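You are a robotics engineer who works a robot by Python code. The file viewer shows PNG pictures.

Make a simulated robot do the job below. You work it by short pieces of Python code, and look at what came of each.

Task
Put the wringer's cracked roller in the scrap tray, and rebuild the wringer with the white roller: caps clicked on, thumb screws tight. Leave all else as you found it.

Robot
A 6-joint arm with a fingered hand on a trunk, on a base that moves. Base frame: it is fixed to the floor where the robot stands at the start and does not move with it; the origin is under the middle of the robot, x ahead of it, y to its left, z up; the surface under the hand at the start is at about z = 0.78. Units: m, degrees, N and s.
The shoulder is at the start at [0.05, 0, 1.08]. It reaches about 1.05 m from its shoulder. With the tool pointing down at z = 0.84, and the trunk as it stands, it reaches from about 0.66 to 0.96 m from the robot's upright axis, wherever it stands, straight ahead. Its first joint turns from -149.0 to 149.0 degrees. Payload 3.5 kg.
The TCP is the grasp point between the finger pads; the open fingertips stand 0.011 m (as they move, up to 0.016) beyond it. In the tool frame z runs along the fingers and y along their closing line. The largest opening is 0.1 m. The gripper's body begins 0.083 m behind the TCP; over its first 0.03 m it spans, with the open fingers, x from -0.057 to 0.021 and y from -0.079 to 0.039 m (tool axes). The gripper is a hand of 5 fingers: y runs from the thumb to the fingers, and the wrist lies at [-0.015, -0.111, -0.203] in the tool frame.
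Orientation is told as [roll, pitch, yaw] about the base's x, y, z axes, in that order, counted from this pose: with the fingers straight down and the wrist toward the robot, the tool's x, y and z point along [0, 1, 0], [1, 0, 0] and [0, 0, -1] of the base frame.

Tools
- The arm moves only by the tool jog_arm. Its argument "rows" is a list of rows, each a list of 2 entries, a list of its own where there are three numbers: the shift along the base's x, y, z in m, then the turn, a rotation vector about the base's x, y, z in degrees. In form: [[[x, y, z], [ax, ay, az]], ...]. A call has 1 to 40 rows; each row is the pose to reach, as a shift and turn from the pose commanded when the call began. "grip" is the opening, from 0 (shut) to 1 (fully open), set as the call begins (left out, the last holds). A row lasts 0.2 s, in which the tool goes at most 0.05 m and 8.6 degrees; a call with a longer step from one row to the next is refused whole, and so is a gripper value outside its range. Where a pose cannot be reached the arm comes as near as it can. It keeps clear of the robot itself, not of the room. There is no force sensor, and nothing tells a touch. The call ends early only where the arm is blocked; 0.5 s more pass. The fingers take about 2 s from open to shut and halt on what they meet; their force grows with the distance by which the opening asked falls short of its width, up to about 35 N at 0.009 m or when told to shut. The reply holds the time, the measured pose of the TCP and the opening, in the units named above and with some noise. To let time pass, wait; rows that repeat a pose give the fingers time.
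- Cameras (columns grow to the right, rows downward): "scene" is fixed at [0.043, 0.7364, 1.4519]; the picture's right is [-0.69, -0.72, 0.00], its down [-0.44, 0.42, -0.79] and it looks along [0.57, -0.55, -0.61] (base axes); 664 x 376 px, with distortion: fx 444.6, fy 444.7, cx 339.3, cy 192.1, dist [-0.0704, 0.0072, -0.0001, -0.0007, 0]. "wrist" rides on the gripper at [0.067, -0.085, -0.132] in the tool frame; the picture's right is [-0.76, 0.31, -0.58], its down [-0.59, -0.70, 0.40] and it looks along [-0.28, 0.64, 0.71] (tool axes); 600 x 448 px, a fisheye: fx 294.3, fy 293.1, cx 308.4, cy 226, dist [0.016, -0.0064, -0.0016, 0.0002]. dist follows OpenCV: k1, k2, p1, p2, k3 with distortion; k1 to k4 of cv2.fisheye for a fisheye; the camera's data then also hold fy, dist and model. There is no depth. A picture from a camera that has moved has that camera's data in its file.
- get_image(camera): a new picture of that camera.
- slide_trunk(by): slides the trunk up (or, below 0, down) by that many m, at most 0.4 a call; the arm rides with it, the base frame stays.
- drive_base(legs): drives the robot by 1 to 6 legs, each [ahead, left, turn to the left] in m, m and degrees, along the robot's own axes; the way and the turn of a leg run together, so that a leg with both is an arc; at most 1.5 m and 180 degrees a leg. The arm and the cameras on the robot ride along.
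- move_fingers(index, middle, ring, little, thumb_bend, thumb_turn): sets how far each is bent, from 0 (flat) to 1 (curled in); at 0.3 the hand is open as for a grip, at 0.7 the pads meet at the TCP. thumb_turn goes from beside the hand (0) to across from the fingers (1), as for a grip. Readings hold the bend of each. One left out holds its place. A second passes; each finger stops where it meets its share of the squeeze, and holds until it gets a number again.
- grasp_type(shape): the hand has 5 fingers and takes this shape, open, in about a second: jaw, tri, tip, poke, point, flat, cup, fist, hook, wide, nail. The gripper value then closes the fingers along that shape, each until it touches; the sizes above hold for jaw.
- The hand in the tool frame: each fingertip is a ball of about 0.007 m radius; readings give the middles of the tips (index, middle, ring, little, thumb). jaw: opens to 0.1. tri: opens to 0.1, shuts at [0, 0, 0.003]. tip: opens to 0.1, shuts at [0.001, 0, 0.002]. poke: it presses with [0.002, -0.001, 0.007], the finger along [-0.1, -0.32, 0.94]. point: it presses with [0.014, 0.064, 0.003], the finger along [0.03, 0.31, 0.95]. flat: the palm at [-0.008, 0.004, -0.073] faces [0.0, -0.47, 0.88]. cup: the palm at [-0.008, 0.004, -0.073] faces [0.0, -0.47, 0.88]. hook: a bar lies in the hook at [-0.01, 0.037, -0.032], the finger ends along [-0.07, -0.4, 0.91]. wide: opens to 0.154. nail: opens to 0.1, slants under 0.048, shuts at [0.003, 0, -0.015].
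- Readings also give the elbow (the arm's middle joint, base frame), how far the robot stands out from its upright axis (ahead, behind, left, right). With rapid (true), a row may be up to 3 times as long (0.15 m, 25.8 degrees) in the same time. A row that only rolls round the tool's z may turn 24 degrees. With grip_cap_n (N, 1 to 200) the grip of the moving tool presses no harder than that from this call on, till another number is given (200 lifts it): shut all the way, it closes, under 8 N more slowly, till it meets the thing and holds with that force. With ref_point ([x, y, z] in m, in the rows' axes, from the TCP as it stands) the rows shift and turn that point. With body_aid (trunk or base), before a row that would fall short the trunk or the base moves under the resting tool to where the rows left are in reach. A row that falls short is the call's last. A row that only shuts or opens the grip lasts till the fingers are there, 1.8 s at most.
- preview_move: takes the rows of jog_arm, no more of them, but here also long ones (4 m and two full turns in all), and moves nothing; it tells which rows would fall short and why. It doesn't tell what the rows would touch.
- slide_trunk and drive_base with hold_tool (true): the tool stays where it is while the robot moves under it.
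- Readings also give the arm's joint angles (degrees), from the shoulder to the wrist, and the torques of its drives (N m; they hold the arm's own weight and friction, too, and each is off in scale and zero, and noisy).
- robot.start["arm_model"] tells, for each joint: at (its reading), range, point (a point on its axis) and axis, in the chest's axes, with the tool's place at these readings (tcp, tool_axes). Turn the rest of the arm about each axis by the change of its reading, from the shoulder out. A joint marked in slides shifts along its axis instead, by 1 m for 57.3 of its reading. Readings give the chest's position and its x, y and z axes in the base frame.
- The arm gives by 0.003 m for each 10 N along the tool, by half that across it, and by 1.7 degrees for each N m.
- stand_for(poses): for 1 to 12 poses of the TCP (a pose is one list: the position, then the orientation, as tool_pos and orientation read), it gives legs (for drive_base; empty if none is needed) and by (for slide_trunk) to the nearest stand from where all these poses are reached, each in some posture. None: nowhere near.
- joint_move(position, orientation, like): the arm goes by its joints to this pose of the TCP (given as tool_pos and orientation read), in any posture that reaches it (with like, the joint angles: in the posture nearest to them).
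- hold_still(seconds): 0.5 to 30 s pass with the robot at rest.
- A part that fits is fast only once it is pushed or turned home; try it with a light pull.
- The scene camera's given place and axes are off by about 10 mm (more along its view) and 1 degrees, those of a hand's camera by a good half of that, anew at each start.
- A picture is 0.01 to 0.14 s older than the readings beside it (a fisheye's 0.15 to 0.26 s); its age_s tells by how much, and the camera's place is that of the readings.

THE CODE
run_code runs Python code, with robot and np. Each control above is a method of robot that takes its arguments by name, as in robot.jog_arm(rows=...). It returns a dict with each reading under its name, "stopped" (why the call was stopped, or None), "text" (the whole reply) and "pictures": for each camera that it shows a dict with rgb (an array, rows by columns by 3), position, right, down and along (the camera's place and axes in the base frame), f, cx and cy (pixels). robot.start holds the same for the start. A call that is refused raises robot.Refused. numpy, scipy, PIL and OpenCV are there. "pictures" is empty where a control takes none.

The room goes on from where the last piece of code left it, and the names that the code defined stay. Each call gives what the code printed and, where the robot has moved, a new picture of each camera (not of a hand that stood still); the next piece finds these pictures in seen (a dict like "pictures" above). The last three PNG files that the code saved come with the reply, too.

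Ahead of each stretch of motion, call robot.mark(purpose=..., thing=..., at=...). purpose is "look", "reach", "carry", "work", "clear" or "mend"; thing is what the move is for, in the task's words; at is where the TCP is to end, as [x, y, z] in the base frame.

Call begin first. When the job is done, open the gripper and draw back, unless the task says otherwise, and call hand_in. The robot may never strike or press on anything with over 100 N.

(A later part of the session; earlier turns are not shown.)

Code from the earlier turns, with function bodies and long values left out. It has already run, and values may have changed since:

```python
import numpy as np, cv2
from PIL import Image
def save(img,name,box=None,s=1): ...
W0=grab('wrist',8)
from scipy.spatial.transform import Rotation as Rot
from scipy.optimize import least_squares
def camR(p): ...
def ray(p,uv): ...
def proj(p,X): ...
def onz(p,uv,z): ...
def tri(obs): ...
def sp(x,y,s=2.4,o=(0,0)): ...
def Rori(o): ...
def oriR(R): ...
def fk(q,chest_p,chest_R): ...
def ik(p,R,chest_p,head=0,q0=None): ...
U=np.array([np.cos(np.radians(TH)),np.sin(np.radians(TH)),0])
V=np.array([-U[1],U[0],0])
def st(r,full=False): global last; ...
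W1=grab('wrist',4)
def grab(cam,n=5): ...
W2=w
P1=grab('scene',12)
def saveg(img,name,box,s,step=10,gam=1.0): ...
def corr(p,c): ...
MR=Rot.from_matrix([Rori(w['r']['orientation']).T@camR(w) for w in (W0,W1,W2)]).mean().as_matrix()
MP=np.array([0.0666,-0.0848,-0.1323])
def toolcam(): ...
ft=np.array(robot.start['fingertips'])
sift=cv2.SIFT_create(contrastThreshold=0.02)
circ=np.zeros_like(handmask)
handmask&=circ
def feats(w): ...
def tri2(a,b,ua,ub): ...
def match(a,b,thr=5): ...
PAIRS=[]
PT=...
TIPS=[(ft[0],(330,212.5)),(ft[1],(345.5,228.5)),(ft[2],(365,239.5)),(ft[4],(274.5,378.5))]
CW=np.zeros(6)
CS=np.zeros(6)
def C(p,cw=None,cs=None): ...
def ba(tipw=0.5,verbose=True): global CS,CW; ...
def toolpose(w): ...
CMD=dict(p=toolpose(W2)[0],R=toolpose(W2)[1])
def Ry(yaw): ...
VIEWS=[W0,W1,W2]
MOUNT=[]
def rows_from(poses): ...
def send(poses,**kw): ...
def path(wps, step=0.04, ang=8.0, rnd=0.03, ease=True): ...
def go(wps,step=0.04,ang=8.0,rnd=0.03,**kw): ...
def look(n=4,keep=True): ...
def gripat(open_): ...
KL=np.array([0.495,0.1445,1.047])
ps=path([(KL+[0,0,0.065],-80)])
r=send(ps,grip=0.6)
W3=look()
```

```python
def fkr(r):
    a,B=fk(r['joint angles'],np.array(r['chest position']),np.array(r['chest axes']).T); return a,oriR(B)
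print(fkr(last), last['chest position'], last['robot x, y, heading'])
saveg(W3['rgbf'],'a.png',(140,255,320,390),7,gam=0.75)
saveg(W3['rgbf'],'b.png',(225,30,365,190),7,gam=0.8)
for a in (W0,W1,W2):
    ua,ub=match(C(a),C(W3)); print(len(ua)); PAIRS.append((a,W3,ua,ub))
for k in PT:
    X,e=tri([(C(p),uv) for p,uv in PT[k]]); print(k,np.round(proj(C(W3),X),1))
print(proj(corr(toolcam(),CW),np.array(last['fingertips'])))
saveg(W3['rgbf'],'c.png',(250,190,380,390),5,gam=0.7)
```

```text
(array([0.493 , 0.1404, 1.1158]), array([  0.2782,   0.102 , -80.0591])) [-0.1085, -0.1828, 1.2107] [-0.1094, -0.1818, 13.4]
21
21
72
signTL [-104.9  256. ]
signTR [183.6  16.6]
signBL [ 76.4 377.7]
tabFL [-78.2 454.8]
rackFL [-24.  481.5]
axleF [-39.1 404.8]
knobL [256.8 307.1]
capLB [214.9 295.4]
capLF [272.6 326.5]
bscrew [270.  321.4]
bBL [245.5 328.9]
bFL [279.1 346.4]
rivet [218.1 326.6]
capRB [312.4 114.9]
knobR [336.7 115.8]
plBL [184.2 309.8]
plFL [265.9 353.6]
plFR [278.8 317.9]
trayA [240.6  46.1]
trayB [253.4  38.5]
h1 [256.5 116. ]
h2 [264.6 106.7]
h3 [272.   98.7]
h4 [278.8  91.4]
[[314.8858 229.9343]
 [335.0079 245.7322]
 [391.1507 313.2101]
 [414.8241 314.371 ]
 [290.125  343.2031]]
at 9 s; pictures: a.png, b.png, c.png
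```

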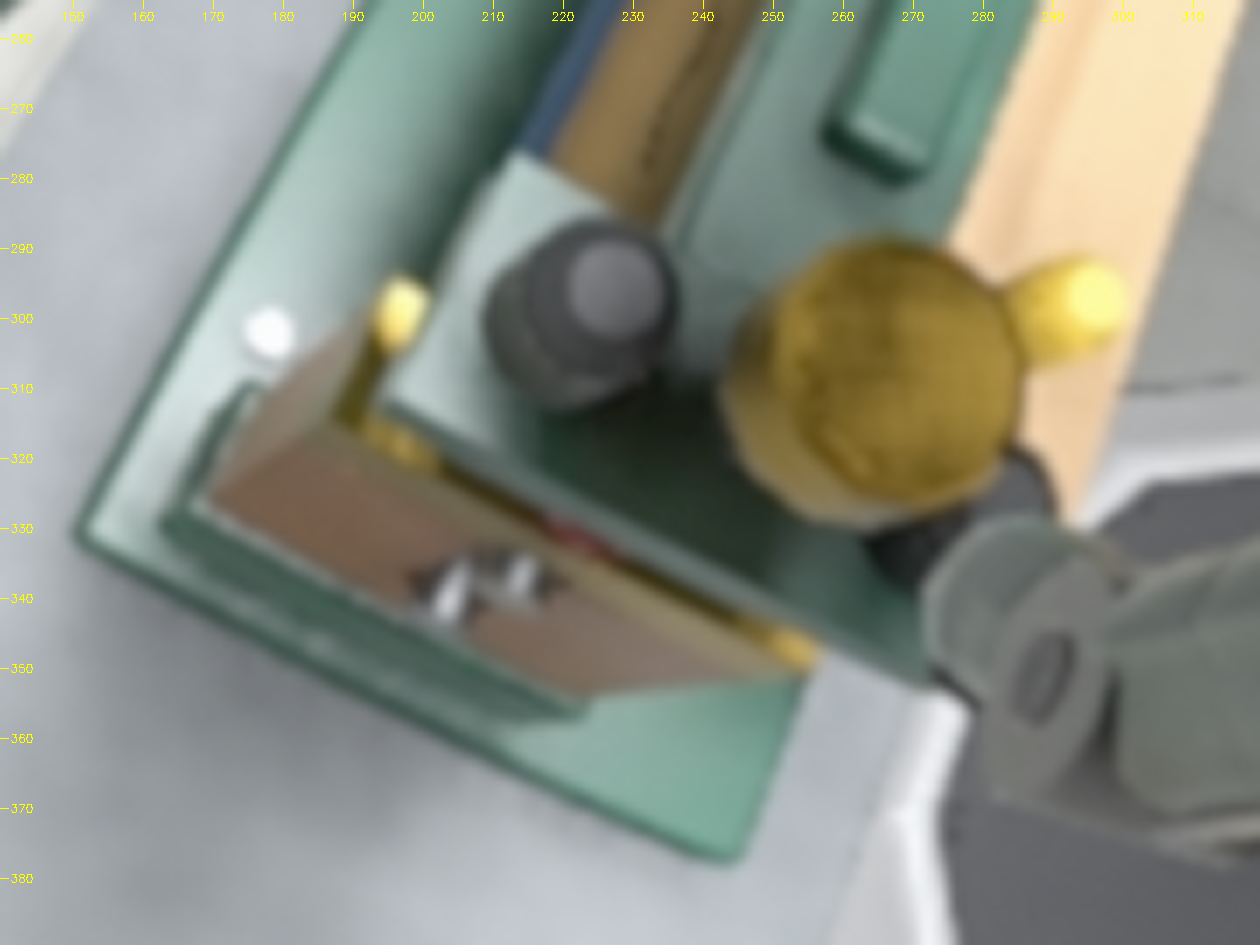

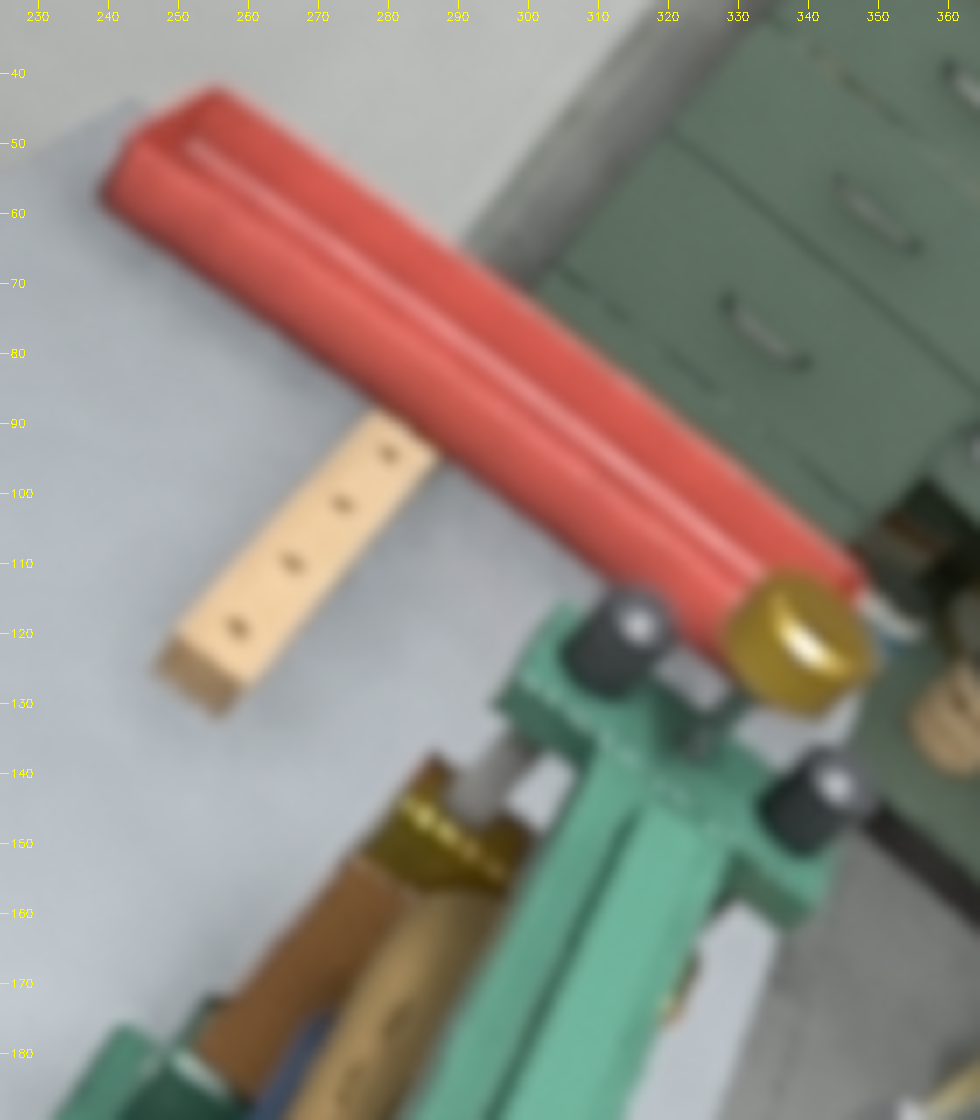

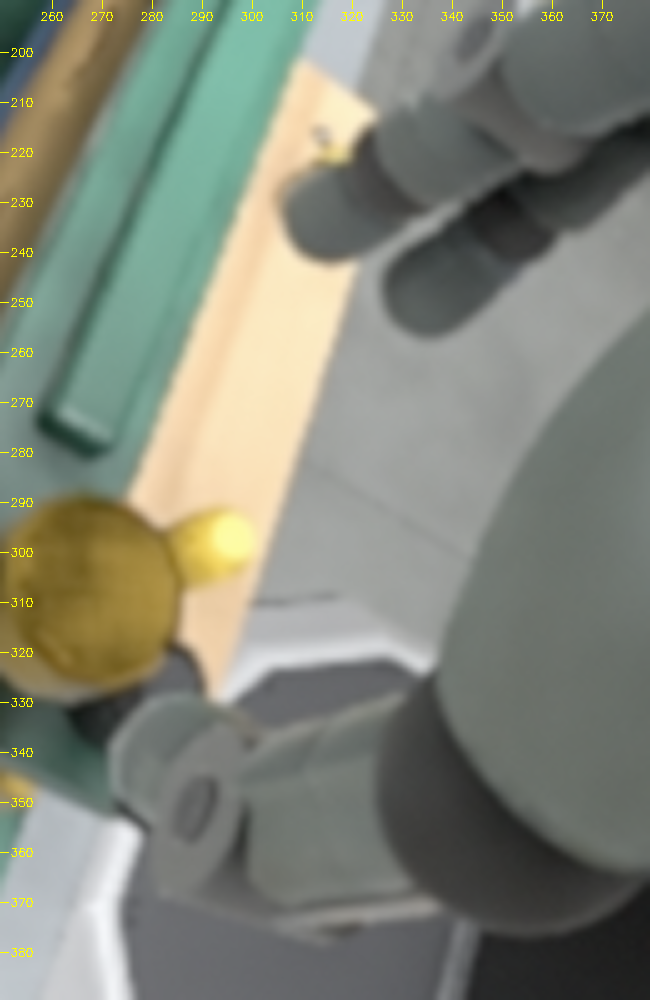

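```python
add={'knobL':(267.9,307.1),'capLB':(227.5,295.6),'capRB':(316.1,117.8),'knobR':(340.9,118.8),'trayA':(243.8,48.8),'trayB':(255.6,41.9),'h1':(258.5,119.2),'h2':(266.2,110),'h3':(273.4,101.4),'h4':(280.1,94.5),'signTR':sp(457,48),'signBL':sp(200,913)}
for k,uv in add.items(): PT[k].append((W3,uv))
PT['capRF']=[(W3,(344.2,141.1)),(P1,(464.6,83.0))]
PT['rivBL']=[(W3,(177.9,301.9)),(W2,(101.5,318.5)),(W1,sp(171,979)),(W0,sp(137,1015))]
PT['rivBR']=[(W3,sp(572,476)),(W2,(214.3,388.3)),(W1,sp(486,1070))]
f3=np.array(last['fingertips']); TIPS+= [(f3[0],(315.5,232.3)),(f3[1],(335.5,247.3))]
ba(tipw=0.3)
```

```text
CW [-4.2685 -0.5896 -7.2951] [-0.0372  0.7105  0.9487] sd [0.95   0.7137 1.1592] [0.042  0.0476 0.055 ]
CS [-9.3532 -0.8695  2.4487] [0.0737 1.4329 0.8714] cost 205.11332442980432
tips [array([-1.2, -0.4]), array([-3.3, -1.8]), array([-1.9, -1.7]), array([ 4. , -8.6]), array([-0.2, -3.2]), array([-0.8, -2.9])]
signTL [0.7148 0.3343 1.0505] uv [0.7734 0.1568] [ 0.1  0.1  0.1 -0.1]
signTR [ 0.8024 -0.0731  1.0504] uv [ 0.7627 -0.2597] [-0.4 -0.1  0.3  0.3 -0.2  1.1 -0.5 -0.2]
signBL [0.5699 0.3024 0.7935] uv [0.625  0.1599] [ 0.1  0.  -0.2  0.1 -0.3 -0.3]
tabFL [0.7024 0.6608 0.7851] uv [0.8381 0.4772] [-0.2 -0.2 -0.1  0.2]
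rackFL [0.6041 0.5814 0.7933] uv [0.7238 0.423 ] [-0. -0. -0.  0.]
axleF [0.6714 0.4725 0.8191] uv [0.7637 0.3014] [ 0.2  0.2  0.1 -0.2]
knobL [0.4891 0.1446 1.0536] uv [0.5094 0.0255] [-0.1  0.1  0.3 -0.1  0.6  0.2]
capLB [0.5161 0.1501 1.0311] uv [0.537  0.0245] [ 0.1 -0.1  0.2  0.1 -0.3  0.4]
capLF [0.4621 0.1387 1.0314] uv [0.4817 0.0262] [ 0.1  0.   0.  -0.2]
bscrew [0.424  0.0798 0.9061] uv [ 0.4309 -0.0221] [-0.  -0.  -0.   0.1]
bBL [0.4452 0.1088 0.9033] uv [0.4583 0.0011] [ 0.  0.  0. -0.]
bFL [0.3935 0.0989 0.9035] uv [0.4057 0.0036] [ 0.3 -0.   0.  -0.4]
rivet [0.4575 0.1014 0.8108] uv [ 0.4685 -0.0091] [-0.1 -0.  -0.   0.2]
capRB [ 0.5771 -0.1375  1.0309] uv [ 0.5286 -0.2694] [-0.1  0.2  0.3 -0.3  0.5  0.1]
knobR [ 0.5512 -0.1467  1.0536] uv [ 0.5013 -0.2722] [ 0.1 -0.   0.1 -0.4  0.1  0.2]
plBL [0.5259 0.1699 1.0083] uv [0.5511 0.0415] [-0.3 -0.1 -0.1  0.5]
plFL [0.4451 0.1535 1.0073] uv [0.4687 0.0446] [-0.1 -0.  -0.   0.1]
plFR [0.4533 0.1176 1.0088] uv [0.4682 0.0077] [ 0.1  0.   0.  -0.1]
trayA [ 0.9091 -0.4956  0.8285] uv [ 0.7671 -0.6955] [ 0.6 -0.2 -0.3 -0.1 -0.5 -0.1]
trayB [ 0.9317 -0.5897  0.8254] uv [ 0.767  -0.7922] [-0.1  0.1 -0.4  0.6 -0.1 -0.6]
h1 [ 0.693  -0.3208  0.812 ] uv [ 0.5982 -0.4748] [-0.2 -0.1 -0.1 -0.  -0.1  0.2  0.1 -0.3]
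h2 [ 0.7041 -0.3728  0.8107] uv [ 0.5967 -0.5279] [-0.5 -0.   0.  -0.1 -0.   0.1  0.2 -0.3]
h3 [ 0.7145 -0.4223  0.8119] uv [ 0.5952 -0.5784] [-0.1 -0.1 -0.1 -0.1  0.  -0.1  0.3  0. ]
h4 [ 0.7247 -0.4735  0.8112] uv [ 0.593  -0.6307] [-0.2 -0.2 -0.   0.1 -0.1  0.1  0.2 -0.2]
capRF [ 0.5237 -0.1499  1.0301] uv [ 0.4737 -0.2688] [ 0.2 -0.2 -0.1  0.2]
rivBL [0.5369 0.1183 0.8117] uv [ 0.5497 -0.0113] [ 0.1 -0.2  0.2  0.1 -0.1  0.2 -0.4 -0.4]
rivBR [ 0.5835 -0.1039  0.8123] uv [ 0.5427 -0.2382] [-0.3 -0.2  0.1  0.2 -0.2  0.2]
at 9 s; pictures: none, as the robot has not moved
```

```python
TIPS=[(ft[0],(330.3,212.5)),(ft[1],(345.7,227.8)),(ft[4],(273.3,377)),(f3[0],(315.8,231.7)),(f3[1],(336.2,247)),(f3[4],(285.5,342.3))]
for w in (W0,W1): w['stand']=0
for w in (W2,W3): w['stand']=1
CUR=1; SE={0:np.zeros(3),1:np.zeros(3)}
def shiftcam(q,dp,rv,c):
    q=dict(q); Q=Rot.from_rotvec(rv).as_matrix(); q['position']=c+Q@(q['position']-c)+dp; q['right'],q['down'],q['along']=(Q@camR(q)).T; return q
def C(p,cw=None,cs=None,dv=None,se=None):
    if p['model']!='fisheye': return corr(p,CS if cs is None else cs)
    q=corr(p,CW if cw is None else cw)
    d=p.get('dv') if dv is None else dv
    if d is not None: q=shiftcam(q,d[:3],d[3:],q['position'])
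    s=(SE if se is None else se).get(p.get('stand',CUR),np.zeros(3))
    if np.any(s): q=shiftcam(q,np.r_[s[:2],0],np.r_[0,0,s[2]],np.zeros(3))
    return q
def ba(views,tipw=0.7,verbose=True,sv=0.0008,sa=0.0015,ref=1):
    global CW,CS
    stands=[s for s in SE if s!=ref]; n=len(views)
    def f(x):
        cw,cs=x[:6],x[6:12]; dvs=x[12:12+6*n].reshape(n,6); ses=x[12+6*n:].reshape(-1,3)
        se={s:ses[i] for i,s in enumerate(stands)}
        res=[cw[:3]/0.005,cw[3:]/0.01,cs[:3]/0.012,cs[3:]/0.017,(dvs[:,:3]/sv).ravel(),(dvs[:,3:]/sa).ravel(),(ses/[0.005,0.005,0.004]).ravel()]
        cc={id(w):C(w,cw,cs,dvs[i],se) for i,w in enumerate(views)}
        def g(p):
            if id(p) not in cc: cc[id(p)]=C(p,cw,cs,None,se)
            return cc[id(p)]
        for k,obs in PT.items():
            o=[(g(p),uv) for p,uv in obs]; X,_=tri(o)
            res+= [(proj(p,X)-np.array(uv))/0.6 for p,uv in o]
        for a,b,ua,ub in PAIRS:
            if len(ua)==0: continue
            A,B=g(a),g(b); X,s,t=tri2(A,B,ua,ub); wgt=min(1,np.sqrt(30/len(ua)))
            res+=[wgt*(proj(A,X)-ua).ravel()/0.5,wgt*(proj(B,X)-ub).ravel()/0.5]
        tc=corr(toolcam(),cw)
        for X,uv in TIPS: res.append(tipw*(proj(tc,X)-np.array(uv)))
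        return np.concatenate(res)
    x0=np.r_[CW,CS,np.concatenate([w.get('dv',np.zeros(6)) for w in views]),np.concatenate([SE[s] for s in stands])]
    s=least_squares(f,x0,loss='soft_l1',x_scale=0.005,max_nfev=25)
    CW,CS=s.x[:6],s.x[6:12]
    for i,w in enumerate(views): w['dv']=s.x[12+6*i:18+6*i]; print(' view',i,np.round(w['dv'][:3]*1000,1),np.round(np.degrees(w['dv'][3:]),2))
    for i,k in enumerate(stands): SE[k]=s.x[12+6*n+3*i:15+6*n+3*i]; print(' stand',k,SE[k][:2]*1000,np.degrees(SE[k][2]))
    sd=np.sqrt(np.diag(np.linalg.inv(s.jac.T@s.jac)))
    print('CW',CW[:3]*1000,np.degrees(CW[3:]),'sd',sd[:3]*1000,np.degrees(sd[3:6])); print('CS',CS[:3]*1000,np.degrees(CS[3:]),'cost',s.cost)
    print('tips',[np.round(proj(corr(toolcam(),CW),X)-np.array(uv),1) for X,uv in TIPS])
    if verbose:
        for k,obs in PT.items():
            X,e=tri([(C(p),uv) for p,uv in obs]); print(k,X,'uv',np.round([X@U,X@V],4),np.round(np.ravel(e),1))
import time; t=time.time(); ba([W0,W1,W2,W3]); print(time.time()-t)
```

```text
view 0 [0.3 0.3 0.3] [ 0.01  0.01 -0.03]
 view 1 [-0.4 -0.2 -1. ] [-0.05  0.05  0.02]
 view 2 [-0.5 -0.5 -0. ] [ 0.03 -0.02  0.03]
 view 3 [0.6 0.4 0.5] [-0.02 -0.02 -0.01]
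 stand 0 [-1.2161  4.9899] -0.001506238661213285
CW [-1.9894  1.8079 -1.372 ] [ 0.971  -0.073  -0.1639] sd [0.6068 0.9381 1.4411] [0.2264 0.1674 0.2543]
CS [15.9301  2.1191  6.7311] [ 0.162  0.048 -0.071] cost 177.10547999338297
tips [array([0.2, 1.4]), array([-1.6,  1.5]), array([ 0.2, -1.5]), array([ 0.3, -0.8]), array([-0.3,  0.1]), array([ 2.5, -0.9])]
signTL [0.7089 0.3357 1.0482] uv [0.768  0.1596] [ 0.1  0.1  0.1 -0.1]
signTR [ 0.8063 -0.0663  1.049 ] uv [ 0.7681 -0.2541] [-0.3 -0.1  0.2  0.1  0.   0.9 -0.4 -0. ]
signBL [0.5655 0.3    0.7923] uv [0.6202 0.1586] [ 0.1 -0.  -0.1  0.1 -0.4 -0. ]
tabFL [0.6864 0.661  0.785 ] uv [0.8226 0.481 ] [-0.3 -0.2 -0.1  0.2]
rackFL [0.5909 0.5791 0.7929] uv [0.7105 0.4239] [-0. -0. -0.  0.]
axleF [0.6613 0.4725 0.8183] uv [0.7538 0.3038] [ 0.2  0.2  0.1 -0.2]
knobL [0.4895 0.1402 1.0508] uv [0.5087 0.0211] [-0.1  0.1  0.1 -0.1  0.4 -0.1]
capLB [0.5162 0.1464 1.0284] uv [0.5362 0.021 ] [ 0.1 -0.1 -0.   0.2 -0.6  0.2]
capLF [0.4628 0.1334 1.0285] uv [0.4812 0.0208] [ 0.1  0.   0.  -0.2]
bscrew [0.4267 0.0739 0.9038] uv [ 0.4321 -0.0285] [-0. -0. -0.  0.]
bBL [0.4469 0.1034 0.901 ] uv [ 0.4587 -0.0046] [ 0.  0.  0. -0.]
bFL [0.3957 0.092  0.9011] uv [ 0.4063 -0.0036] [ 0.3 -0.   0.  -0.4]
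rivet [0.4594 0.0966 0.8091] uv [ 0.4693 -0.0141] [-0.1 -0.  -0.   0.1]
capRB [ 0.5852 -0.1378  1.0286] uv [ 0.5364 -0.2715] [-0.2  0.2  0.2 -0.1  0.4  0. ]
knobR [ 0.5597 -0.1478  1.051 ] uv [ 0.5093 -0.2752] [ 0.1 -0.  -0.  -0.1 -0.   0. ]
plBL [0.5255 0.1665 1.0057] uv [0.55   0.0382] [-0.3 -0.1 -0.1  0.5]
plFL [0.4454 0.1478 1.0045] uv [0.4677 0.0389] [-0.  -0.  -0.   0.1]
plFR [0.4547 0.1122 1.006 ] uv [0.4684 0.0021] [ 0.1  0.   0.  -0.1]
trayA [ 0.9228 -0.479   0.8305] uv [ 0.7843 -0.6826] [ 0.4 -0.3 -0.1 -0.2 -0.4  0.1]
trayB [ 0.9473 -0.5703  0.828 ] uv [ 0.7867 -0.7771] [-0.2  0.  -0.2  0.6 -0.1 -0.4]
h1 [ 0.7055 -0.3143  0.8121] uv [ 0.6118 -0.4714] [ 0.2  0.2 -0.1 -0.2 -0.1  0.  -0.1 -0.1]
h2 [ 0.718  -0.3652  0.811 ] uv [ 0.612  -0.5238] [-0.1  0.3  0.  -0.3 -0.  -0.   0.1 -0.1]
h3 [ 0.7296 -0.4137  0.8122] uv [ 0.6119 -0.5736] [ 0.3  0.2 -0.  -0.2  0.  -0.2  0.1  0.2]
h4 [ 0.7412 -0.4639  0.8117] uv [ 0.6113 -0.6251] [ 0.2  0.  -0.  -0.1 -0.1 -0.  -0.   0. ]
capRF [ 0.5322 -0.1516  1.0276] uv [ 0.4816 -0.2725] [ 0.3 -0.2 -0.1  0.2]
rivBL [0.538  0.1157 0.8108] uv [ 0.5501 -0.014 ] [ 0.1 -0.1  0.2  0.  -0.1 -0.2 -0.2  0.1]
rivBR [ 0.5906 -0.1032  0.8123] uv [ 0.5498 -0.2392] [-0.1 -0.2  0.   0.1 -0.2  0.1]
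20.433640480041504
at 9 s; pictures: none, as the robot has not moved
```

```python
def resync(w=None):
    w=VIEWS[-1] if w is None else w
    CMD['p']=(w['tp']+np.array(w['r']['tool_pos']))/2
resync()
KL=np.array([0.4898,0.1408,1.051])
r=go([(KL+[0,0,0.03],-80),(KL+[0,0,-0.003],-80,0.02)],step=0.025)
W4=look(); W4['stand']=1
saveg(W4['rgbf'],'a.png',(190,190,390,390),6,gam=0.75)
saveg(grab('scene')['rgbf'],'b.png',(360,70,450,170),10,gam=0.75)
print(proj(C(W4),KL),proj(corr(toolcam(),CW),np.array(last['fingertips'])))
```

```text
t 9.8 pos [0.49, 0.1383, 1.0486] ori [0.3, 0.0, -80.0] gap 0.059 q [-25.6, 93.6, 0.0, 10.6, -34.1, -109.7, 111.9] stopped None
tool(cam) [0.49   0.1405 1.0469] [  0.15   0.05 -79.97]  minus cmd mm [ 0.2 -0.3 -1.1] [ 0.08 -0.13  0.03]
[316.6915 281.8772] [[316.1056 230.8735]
 [335.863  247.1475]
 [389.2177 313.081 ]
 [412.9275 314.7376]
 [288.0343 341.3528]]
at 10 s; pictures: scene, wrist, a.png, b.png
```

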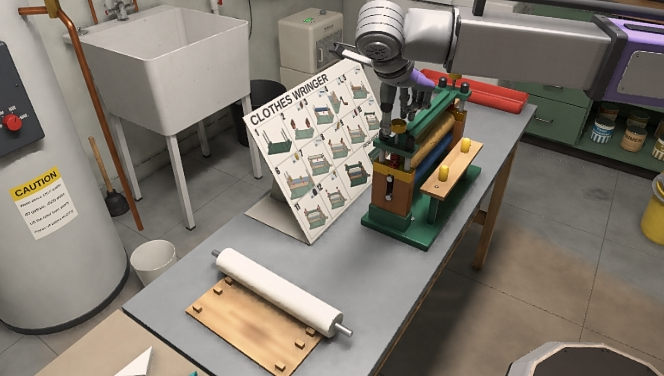

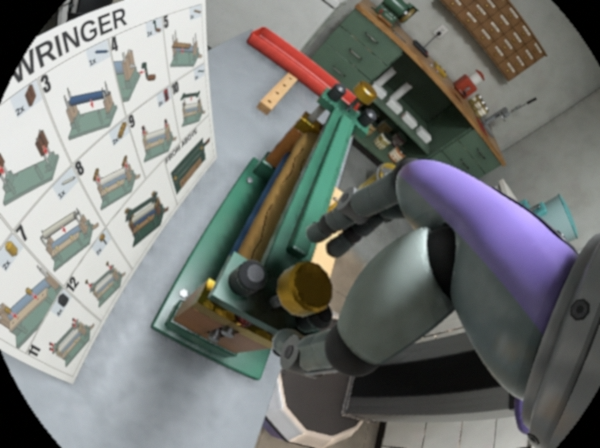

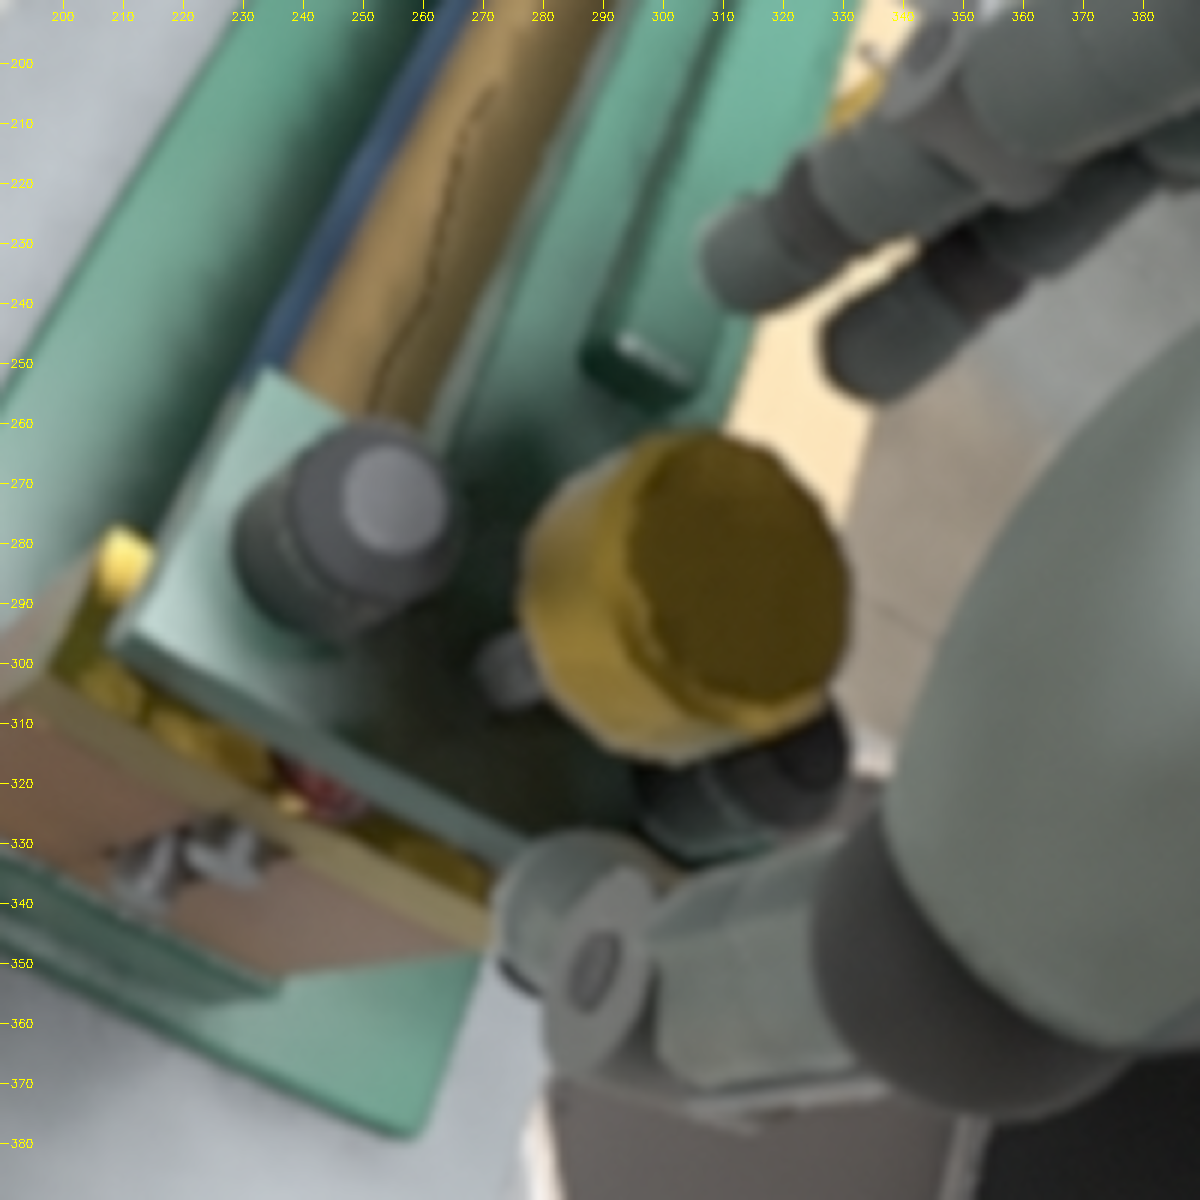

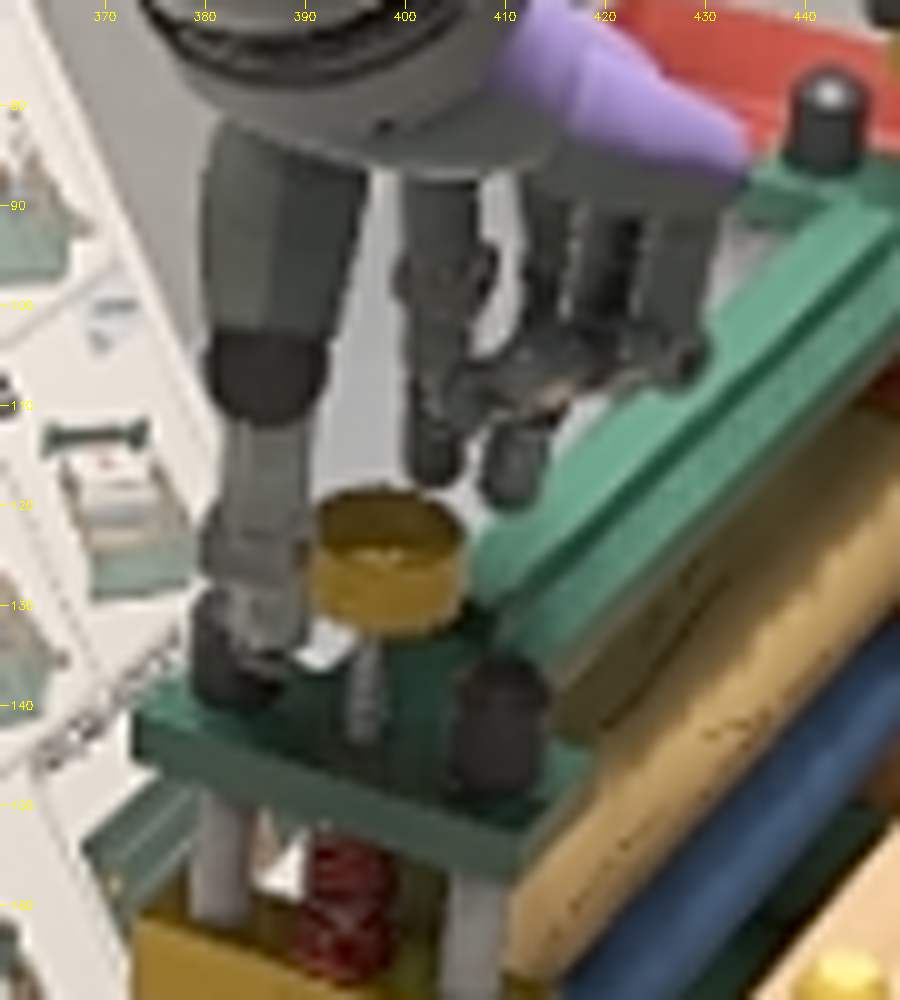

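```python
PT['knobL'].append((W4,(312,284.2))); PT['capLB'].append((W4,(255.2,272.5)))
PT['plBR']=[(W4,(234.2,250.7)),(W3,(213.6,275.9)),(W2,(81.6,285.9))]
f4=np.array(last['fingertips'])
SPTS=[(W4,f4[0],(403,115.7)),(W4,f4[1],(410.8,117.7))]
def clean(thr=0.8):
    for i,(a,b,ua,ub) in enumerate(PAIRS):
        if len(ua)==0: continue
        A,B=C(a),C(b); X,s,t=tri2(A,B,ua,ub); e=np.linalg.norm(proj(A,X)-ua,axis=1)+np.linalg.norm(proj(B,X)-ub,axis=1)
        ok=np.where(e<2*thr)[0]
        if len(ok)>80: ok=np.random.RandomState(0).choice(ok,80,replace=False)
        PAIRS[i]=(a,b,ua[ok],ub[ok])
for a in (W2,W3):
    ua,ub=match(C(a),C(W4),3); print(len(ua)); PAIRS.append((a,W4,ua,ub))
clean(0.8)
def ba(views,tipw=0.7,verbose=True,sv=0.0008,sa=0.0015,ref=1,nfev=12):
    global CW,CS
    stands=[s for s in SE if s!=ref]; n=len(views)
    keys=list(PT); byv={}
    for i,k in enumerate(keys):
        for p,uv in PT[k]:
            d=byv.setdefault(id(p),[p,[],[]]); d[1].append(i); d[2].append(uv)
    npt=len(keys); wts=[1/0.6]*npt
    for a,b,ua,ub in PAIRS:
        for x,y in zip(ua,ub):
            for p,uv in ((a,x),(b,y)):
                d=byv.setdefault(id(p),[p,[],[]]); d[1].append(npt); d[2].append(uv)
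            npt+=1; wts.append(min(1,np.sqrt(30/len(ua)))/0.5)
    wts=np.array(wts); vi={id(w):i for i,w in enumerate(views)}
    for d in byv.values(): d[1]=np.array(d[1]); d[2]=np.array(d[2],float); d.append(ray(d[0],d[2]).reshape(-1,3)@camR(d[0]))
    TX=np.array([t[0] for t in TIPS]); TU=np.array([t[1] for t in TIPS])
    def f(x):
        cw,cs=x[:6],x[6:12]; dvs=x[12:12+6*n].reshape(n,6); ses=x[12+6*n:].reshape(-1,3)
        se={s:ses[i] for i,s in enumerate(stands)}
        res=[cw[:3]/0.005,cw[3:]/0.01,cs[:3]/0.012,cs[3:]/0.017,(dvs[:,:3]/sv).ravel(),(dvs[:,3:]/sa).ravel(),(ses/[0.005,0.005,0.004]).ravel()]
        cc={k:C(d[0],cw,cs,dvs[vi[k]] if k in vi else None,se) for k,d in byv.items()}
        X=None
        for it in range(2):
            A=np.zeros((npt,3,3)); b=np.zeros((npt,3))
            for k,d in byv.items():
                D=d[3]@camR(cc[k]).T; M=np.eye(3)-D[:,:,None]*D[:,None,:]
                if X is not None: M=M*(cc[k]['f']**2/1e5/np.maximum(((X[d[1]]-cc[k]['position'])**2).sum(1),0.01))[:,None,None]
                A[d[1]]+=M; b[d[1]]+=M@cc[k]['position']
            X=np.linalg.solve(A,b[:,:,None])[:,:,0]
        f.X=X
        for k,d in byv.items(): res.append(((proj(cc[k],X[d[1]])-d[2])*wts[d[1]][:,None]).ravel())
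        res.append(tipw*(proj(corr(toolcam(),cw),TX)-TU).ravel())
        sc=C(P1,cw,cs)
        for w,Xt,uv in SPTS:
            dv=dvs[vi[id(w)]][:3] if id(w) in vi else 0
            tp,tR=toolpose(w); res.append((proj(sc,tp+dv+tR@Xt)-np.array(uv))/0.5)
        return np.concatenate(res)
    x0=np.r_[CW,CS,np.concatenate([w.get('dv',np.zeros(6)) for w in views]),np.concatenate([SE[s] for s in stands])]
    s=least_squares(f,x0,loss='soft_l1',x_scale=0.005,max_nfev=nfev)
    CW,CS=s.x[:6],s.x[6:12]; f(s.x)
    for i,w in enumerate(views): w['dv']=s.x[12+6*i:18+6*i]; print(' view',i,np.round(w['dv'][:3]*1000,1),np.round(np.degrees(w['dv'][3:]),2))
    for i,k in enumerate(stands): SE[k]=s.x[12+6*n+3*i:15+6*n+3*i]; print(' stand',k,SE[k][:2]*1000,np.degrees(SE[k][2]))
    sd=np.sqrt(np.diag(np.linalg.inv(s.jac.T@s.jac)))
    print('CW',CW[:3]*1000,np.degrees(CW[3:]),'sd',sd[:3]*1000,np.degrees(sd[3:6])); print('CS',CS[:3]*1000,np.degrees(CS[3:]),'cost',s.cost)
    print('tips',np.round(proj(corr(toolcam(),CW),TX)-TU,1).ravel())
    for i,k in enumerate(keys):
        X=f.X[i]; XP[k]=X
        if verbose: print(k,X,'uv',np.round([X@U,X@V],4),np.round(np.ravel([proj(C(p),X)-np.array(uv) for p,uv in PT[k]]),1))
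XP={}
t=time.time(); ba([W0,W1,W2,W3,W4],nfev=30); print(time.time()-t)
```

```text
67
598
 view 0 [-0.5  0.1 -0.2] [ 0.01 -0.02 -0.05]
 view 1 [ 0.6  0.  -0.8] [-0.12  0.31  0.03]
 view 2 [-0.6 -0.7 -0. ] [ 0.02 -0.03  0.02]
 view 3 [0.6 1.3 0.1] [ 0.05 -0.05  0.01]
 view 4 [-0.  -0.2  2.7] [-0.11 -0.01 -0.02]
 stand 0 [0.2401 4.8893] 0.00177881840361125
CW [-1.862   1.6598 -1.9923] [ 0.9873 -0.0275 -0.0299] sd [0.5858 0.8193 1.2174] [0.2173 0.1601 0.2399]
CS [14.6337  2.9832  3.4893] [0.1686 0.0569 0.0594] cost 9257.665611791337
tips [-0.3  1.7 -2.1  1.7  0.2 -1.7 -0.1 -0.5 -0.8  0.3  2.4 -1. ]
signTL [0.7102 0.3366 1.0482] uv [0.7694 0.1602] [ 0.1  0.1  0.1 -0.1]
signTR [ 0.8079 -0.0669  1.0485] uv [ 0.7695 -0.255 ] [-0.5 -0.1  0.2 -0.3  0.2  0.9 -0.7 -0.1]
signBL [0.5664 0.3013 0.7912] uv [0.6214 0.1596] [ 0.2 -0.  -0.1  0.2 -0.3 -0. ]
tabFL [0.6885 0.6635 0.7841] uv [0.8252 0.483 ] [-0.2 -0.1 -0.2  0.3]
rackFL [0.5925 0.5815 0.792 ] uv [0.7127 0.4258] [-0.  -0.  -0.   0.1]
axleF [0.663  0.4744 0.8175] uv [0.756  0.3052] [ 0.2  0.1  0.1 -0.3]
knobL [0.4897 0.1409 1.05  ] uv [0.5091 0.0218] [-0.2  0.3  0.2 -0.2  0.2 -0.3  0.1  0.3]
capLB [0.5164 0.1473 1.0275] uv [0.5366 0.0217] [ 0.   0.1 -0.1  0.1 -0.6  0.2  0.4 -0.2]
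capLF [0.4628 0.134  1.028 ] uv [0.4813 0.0214] [ 0.1  0.   0.  -0.1]
bscrew [0.4266 0.0746 0.9027] uv [ 0.4321 -0.0278] [-0. -0. -0.  0.]
bBL [0.4469 0.1041 0.9   ] uv [ 0.4589 -0.0039] [ 0.  0.  0. -0.]
bFL [0.3954 0.0927 0.9001] uv [ 0.4061 -0.0029] [ 0.3 -0.   0.  -0.3]
rivet [0.4597 0.0974 0.8078] uv [ 0.4697 -0.0134] [-0.1 -0.  -0.   0.1]
capRB [ 0.5852 -0.1384  1.0275] uv [ 0.5363 -0.2722] [-0.2  0.4  0.2 -0.2  0.4  0.2]
knobR [ 0.5595 -0.1484  1.0504] uv [ 0.5089 -0.2758] [ 0.1  0.   0.1 -0.1  0.1  0.1]
plBL [0.5261 0.1673 1.0053] uv [0.5506 0.0389] [-0.4 -0.1 -0.1  0.3]
plFL [0.4455 0.1485 1.0039] uv [0.4679 0.0396] [-0.1 -0.  -0.   0.1]
plFR [0.4547 0.1127 1.0054] uv [0.4684 0.0027] [ 0.1  0.   0.  -0. ]
trayA [ 0.9236 -0.4812  0.8295] uv [ 0.7845 -0.6849] [ 0.5 -0.3  0.  -0.2 -0.3  0.2]
trayB [ 0.9484 -0.5728  0.8268] uv [ 0.7871 -0.7797] [-0.3 -0.  -0.1  0.4 -0.1 -0.2]
h1 [ 0.7057 -0.3144  0.8119] uv [ 0.612  -0.4715] [ 0.3  0.3 -0.2 -0.3 -0.1 -0.2  0.  -0.1]
h2 [ 0.718  -0.3654  0.8107] uv [ 0.612 -0.524] [ 0.1  0.4 -0.1 -0.4  0.  -0.2  0.2 -0. ]
h3 [ 0.7297 -0.4143  0.8116] uv [ 0.6118 -0.5742] [ 0.4  0.3 -0.2 -0.3  0.  -0.3  0.2  0.3]
h4 [ 0.7411 -0.4645  0.8111] uv [ 0.6111 -0.6257] [ 0.3  0.1 -0.1 -0.1 -0.1 -0.2  0.1  0.1]
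capRF [ 0.5321 -0.1522  1.0266] uv [ 0.4814 -0.273 ] [ 0.2 -0.1 -0.2  0.3]
rivBL [0.5387 0.1164 0.8107] uv [ 0.551  -0.0135] [ 0.2 -0.3  0.3 -0.1 -0.1 -0.5 -0.4  0.3]
rivBR [ 0.5908 -0.1031  0.8119] uv [ 0.55   -0.2391] [ 0.1 -0.2  0.   0.1 -0.3 -0.1]
plBR [0.5339 0.1319 1.0031] uv [0.5499 0.0027] [ 0.3 -0.2 -0.4  0.4  0.2  0. ]
2.639331579208374
at 10 s; pictures: none, as the robot has not moved
```

```python
w=look(keep=False); print(w['age_s'],W4['age_s'],w['position'],W4['position'],W4['all'].std(0)[:3],w['all'].std(0)[:3])
def shift(a,b,box):
    A=cv2.cvtColor(a['rgbf'][box[1]:box[3],box[0]:box[2]].astype(np.float32),cv2.COLOR_RGB2GRAY); B=cv2.cvtColor(b['rgbf'][box[1]:box[3],box[0]:box[2]].astype(np.float32),cv2.COLOR_RGB2GRAY)
    M=np.eye(2,3,dtype=np.float32); cc,M=cv2.findTransformECC(A,B,M,cv2.MOTION_TRANSLATION,(3,100,1e-6),None,1); return np.round(M[:,2],2),round(cc,3)
print(shift(W4,w,(220,250,335,325)))
for a,b,ua,ub in PAIRS:
    A,B=C(a),C(b); X,s,t=tri2(A,B,ua,ub); e=np.linalg.norm(proj(A,X)-ua,axis=1); print(len(ua),np.round(np.percentile(e,[50,90,100]),2),np.round(np.percentile(s,[0,50,100]),2))
```

```text
tool(cam) [0.49   0.1405 1.0469] [  0.15   0.05 -79.97]  minus cmd mm [ 0.2 -0.3 -1.1] [ 0.08 -0.13  0.03]
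0.206 0.206 [0.5405 0.2354 1.1795] [0.5405 0.2354 1.1795] [0. 0. 0.] [0. 0. 0.]
(array([ 0., -0.], dtype=float32), 1.0)
80 [0.36 0.65 0.94] [0.2  0.4  2.22]
80 [0.24 0.58 1.32] [0.31 0.49 2.05]
80 [0.29 0.55 0.95] [0.2  0.35 2.15]
18 [0.28 0.47 0.53] [0.24 0.32 0.7 ]
19 [0.26 0.53 0.62] [0.31 0.36 0.77]
68 [0.1  0.29 0.63] [0.27 0.42 0.8 ]
35 [0.12 0.49 0.95] [0.39 0.46 0.86]
80 [0.09 0.35 0.85] [0.27 1.09 2.92]
at 10 s; pictures: none, as the robot has not moved
```

```python
sc=C(P1)
for w_,Xt,uv in SPTS:
    tp,tR=toolpose(w_); print(tp+tR@Xt,proj(sc,tp+tR@Xt),uv)
for a,b,ua,ub in PAIRS:
    A,B=C(a),C(b)
    e=[]
    for x,y in zip(ua,ub):
        X,ee=tri([(A,x),(B,y)]); e.append(np.abs(ee).max())
    X,s,t=tri2(A,B,ua,ub)
    print(np.round(np.sort(e)[-3:],1), np.round(np.sort(np.minimum(s,t))[:3],2))
```

```text
[0.5057 0.1054 1.0437] [402.8305 116.1277] (403, 115.7)
[0.4877 0.1024 1.0433] [411.039 119.051] (410.8, 117.7)
[1.4 1.6 1.6] [0.2 0.2 0.2]
[0.7 1.  1.3] [0.31 0.32 0.32]
[0.8 0.8 0.9] [0.2 0.2 0.2]
[0.4 0.5 0.5] [0.24 0.25 0.27]
[0.5 0.6 0.6] [0.29 0.3  0.31]
[0.4 0.5 0.5] [0.17 0.24 0.29]
[0.8 0.8 0.8] [0.27 0.3  0.3 ]
[0.5 0.5 0.7] [0.21 0.22 0.24]
at 10 s; pictures: none, as the robot has not moved
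```

```python
_ls=least_squares
def least_squares(*a,**k):
    global LS
    LS=_ls(*a,**k); return LS
for w_ in (W0,W1,W2,W3,W4): w_['dv']=np.zeros(6)
ba([W0,W1,W2,W3,W4],nfev=40,verbose=False,sv=0.001)
i=np.argsort(-np.abs(LS.fun))[:12]; print(len(LS.fun),i,LS.fun[i],LS.status,LS.nfev)
for k in ('knobL','knobR','capLB','capLF','capRB','capRF','h1','h2','h3','h4','signBL','tabFL'): print(k,XP[k],np.round([XP[k]@U,XP[k]@V],4))
```

```text
view 0 [-0.   0.4  0.1] [ 0.   -0.08 -0.07]
 view 1 [ 0.7  0.3 -0.6] [-0.12  0.27  0.02]
 view 2 [-0.7 -1.6 -0.3] [ 0.02 -0.07  0.06]
 view 3 [ 0.1  1.1 -0.7] [ 0.11 -0.07  0.  ]
 view 4 [-0.3 -0.4  1.7] [-0.07 -0.01 -0.03]
 stand 0 [0.1951 4.863 ] 0.01652798719957754
CW [-1.7302  2.4015 -2.7831] [ 1.3699 -0.1016 -0.2266] sd [0.6199 0.9297 1.2998] [0.2443 0.1769 0.2642]
CS [22.3791  9.5788 -2.2075] [ 0.4504 -0.4573 -0.0046] cost 7057.155897693231
tips [-0.2  2.7 -2.1  2.7 -0.1 -1.8  0.   0.3 -0.8  1.2  2.2 -0.9]
2059 [ 378  310  338 1924 1856 1884 1883 1855 1923  309  337  377] [828.9525 797.4686 797.4686 748.6208 721.8929 721.8929 468.8685 468.8685 408.0871 274.0148 274.0148 169.4053] 2 35
knobL [0.4893 0.1401 1.0484] [0.5085 0.0212]
knobR [ 0.5613 -0.1497  1.0497] [ 0.5104 -0.2775]
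capLB [0.5162 0.1468 1.0259] [0.5362 0.0213]
capLF [0.462  0.1332 1.0261] [0.4804 0.0208]
capRB [ 0.5871 -0.1395  1.0269] [ 0.5379 -0.2736]
capRF [ 0.534  -0.1547  1.0254] [ 0.4826 -0.2759]
h1 [ 0.7094 -0.3136  0.8125] [ 0.6158 -0.4716]
h2 [ 0.7221 -0.3643  0.8116] [ 0.6162 -0.5239]
h3 [ 0.734  -0.4129  0.8127] [ 0.6163 -0.5739]
h4 [ 0.7457 -0.4627  0.8125] [ 0.616  -0.6251]
signBL [0.5661 0.3021 0.7884] [0.6212 0.1605]
tabFL [0.6864 0.6684 0.7821] [0.8243 0.4883]
at 10 s; pictures: none, as the robot has not moved
```

```python
def clean2():
    for i,(a,b,ua,ub) in enumerate(PAIRS):
        if len(ua)==0: continue
        A,B=C(a),C(b); X,s,t=tri2(A,B,ua,ub); e=np.linalg.norm(proj(A,X)-ua,axis=1)+np.linalg.norm(proj(B,X)-ub,axis=1)
        ang=np.degrees(np.arccos((ray(A,ua).reshape(-1,3)*ray(B,ub).reshape(-1,3)).sum(1)))
        ok=(ang>1.5)&(s>0.1)&(t>0.1)&(e<3)
        _,un=np.unique(np.round(ua,1),axis=0,return_index=True); m=np.zeros(len(ua),bool); m[un]=True; ok&=m
        PAIRS[i]=(a,b,ua[ok],ub[ok])
clean2(); print([len(p[2]) for p in PAIRS])
ba([W0,W1,W2,W3,W4],nfev=40,verbose=False,sv=0.001)
i=np.argsort(-np.abs(LS.fun))[:12]; print(len(LS.fun),i,LS.fun[i],LS.status,LS.nfev)
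def show(ks):
    for k in ks: print(k,XP[k],np.round([XP[k]@U,XP[k]@V],4))
show(('knobL','knobR','capLB','capLF','capRB','capRF','h1','h2','h3','h4','signBL','tabFL','plBL','plFL','plFR','plBR'))
```

```text
[77, 78, 71, 18, 19, 65, 33, 51]
 view 0 [-0.6  0.2 -0.2] [-0.02 -0.02 -0.06]
 view 1 [ 0.6 -0.1 -1. ] [-0.1   0.33  0.03]
 view 2 [-0.7 -1.  -0.2] [ 0.08 -0.02  0.04]
 view 3 [0.6 1.4 0.2] [ 0.04 -0.05  0.01]
 view 4 [ 0.1 -0.2  3. ] [-0.1   0.   -0.03]
 stand 0 [-0.0952  5.3186] -0.024040249079514117
CW [-1.881   1.6157 -1.741 ] [ 0.9774 -0.0154 -0.0169] sd [0.5876 0.8443 1.2453] [0.2231 0.1634 0.2478]
CS [14.9458  2.9055  4.4774] [0.1909 0.0418 0.0829] cost 382.65741274297375
tips [-0.3  1.7 -2.1  1.7  0.2 -1.4 -0.2 -0.5 -0.8  0.4  2.4 -0.8]
1867 [ 766  784  697  795  707  755  796 1567 1654 1636  731  748] [ 6.5223  6.4987 -6.0258  5.0352 -4.4917  4.4814  4.2697  4.2147 -4.1443 -4.0987 -4.0757  3.8187] 2 5
knobL [0.4898 0.1408 1.0501] [0.5091 0.0217]
knobR [ 0.5594 -0.1479  1.0507] [ 0.5089 -0.2753]
capLB [0.5165 0.1472 1.0276] [0.5366 0.0216]
capLF [0.4629 0.1339 1.0282] [0.4814 0.0213]
capRB [ 0.5851 -0.138   1.0279] [ 0.5362 -0.2717]
capRF [ 0.532  -0.1518  1.0269] [ 0.4814 -0.2726]
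h1 [ 0.7049 -0.3127  0.8135] [ 0.6116 -0.4697]
h2 [ 0.7172 -0.3634  0.8125] [ 0.6116 -0.5219]
h3 [ 0.7287 -0.4119  0.8135] [ 0.6114 -0.5717]
h4 [ 0.74   -0.4617  0.8132] [ 0.6107 -0.6228]
signBL [0.5664 0.301  0.7918] [0.6213 0.1594]
tabFL [0.6882 0.6628 0.7851] [0.8248 0.4824]
plBL [0.5261 0.1671 1.0055] [0.5506 0.0387]
plFL [0.4456 0.1484 1.0041] [0.468  0.0395]
plFR [0.4548 0.1126 1.0056] [0.4685 0.0025]
plBR [0.5339 0.1318 1.0032] [0.5499 0.0026]
at 10 s; pictures: none, as the robot has not moved
```

```python
robot.mark(purpose='work',thing='left thumb screw',at=[0.4897,0.1407,1.046])
G=np.array([0.4897,0.1407,1.044])
send([(G,Ry(-80))])
r=gripat(0.0); print(r['fingertips'],r['bend'],r['joint torques'])
A1=look()
def turn(p0,y0,y1,dz=0,ang=8.0,**kw):
    n=int(np.ceil(abs(y1-y0)/ang))+1; wgt=np.ones(n); wgt[0]=wgt[-1]=0.5; f=np.cumsum(wgt)/wgt.sum()
    return send([(np.array(p0)+[0,0,dz*x],Ry(y0+(y1-y0)*x)) for x in f],**kw)
r=turn(G,-80,10,0.0007); print(r['fingertips'],r['bend'],r['joint torques'])
A2=look()
def two(a,b,name,box=(230,220,370,360),s=5,gam=0.7):
    Image.fromarray(np.hstack([saveg(x['rgbf'],None,box,s,gam=gam) for x in (a,b)])).save(name)
two(A1,A2,'a.png')
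saveg(grab('scene')['rgbf'],'b.png',(360,70,450,170),10,gam=0.75)
```

```text
t 10.4 pos [0.4894, 0.1389, 1.0447] ori [0.3, 0.0, -80.0] gap 0.059 q [-25.7, 93.2, 0.0, 10.5, -34.0, -109.4, 112.1] stopped None
t 13.0 pos [0.4896, 0.1389, 1.0449] ori [0.3, -0.1, -80.0] gap 0.0158 q [-25.7, 93.2, 0.0, 10.5, -34.0, -109.5, 112.2] stopped None
[[0.0088, 0.0162, 0.0034], [-0.0085, 0.0169, 0.0038], [-0.0236, -0.0188, -0.0475], [-0.0307, -0.0181, -0.057], [0.0, -0.0205, 0.0026]] [0.61, 0.62, 0.98, 1.0, 0.58, 1.0] [-0.58, 12.52, 1.33, 3.31, 0.01, -0.14, 0.13]
tool(cam) [0.4905 0.138  1.0435] [  0.09  -0.12 -79.93]  minus cmd mm [ 0.8 -2.7 -0.5] [-0.1  -0.11  0.07]
t 16.2 pos [0.4888, 0.1398, 1.045] ori [0.1, 0.1, 10.0] gap 0.015 q [-18.7, 94.2, 0.0, 2.5, -15.0, -60.1, 25.5] stopped None
[[0.0106, 0.0145, 0.0041], [-0.0101, 0.018, 0.004], [-0.0224, -0.0193, -0.0555], [-0.0319, -0.0172, -0.0635], [-0.0017, -0.0211, 0.0017]] [0.64, 0.62, 1.0, 1.0, 0.58, 1.0] [1.95, 9.21, 1.28, 0.1, -0.15, 0.02, 0.0]
tool(cam) [0.4883 0.1404 1.0447] [-0.13  0.02 10.1 ]  minus cmd mm [-1.4 -0.3  0. ] [-0.14 -0.    0.1 ]
at 16 s; pictures: scene, wrist, a.png, b.png
```

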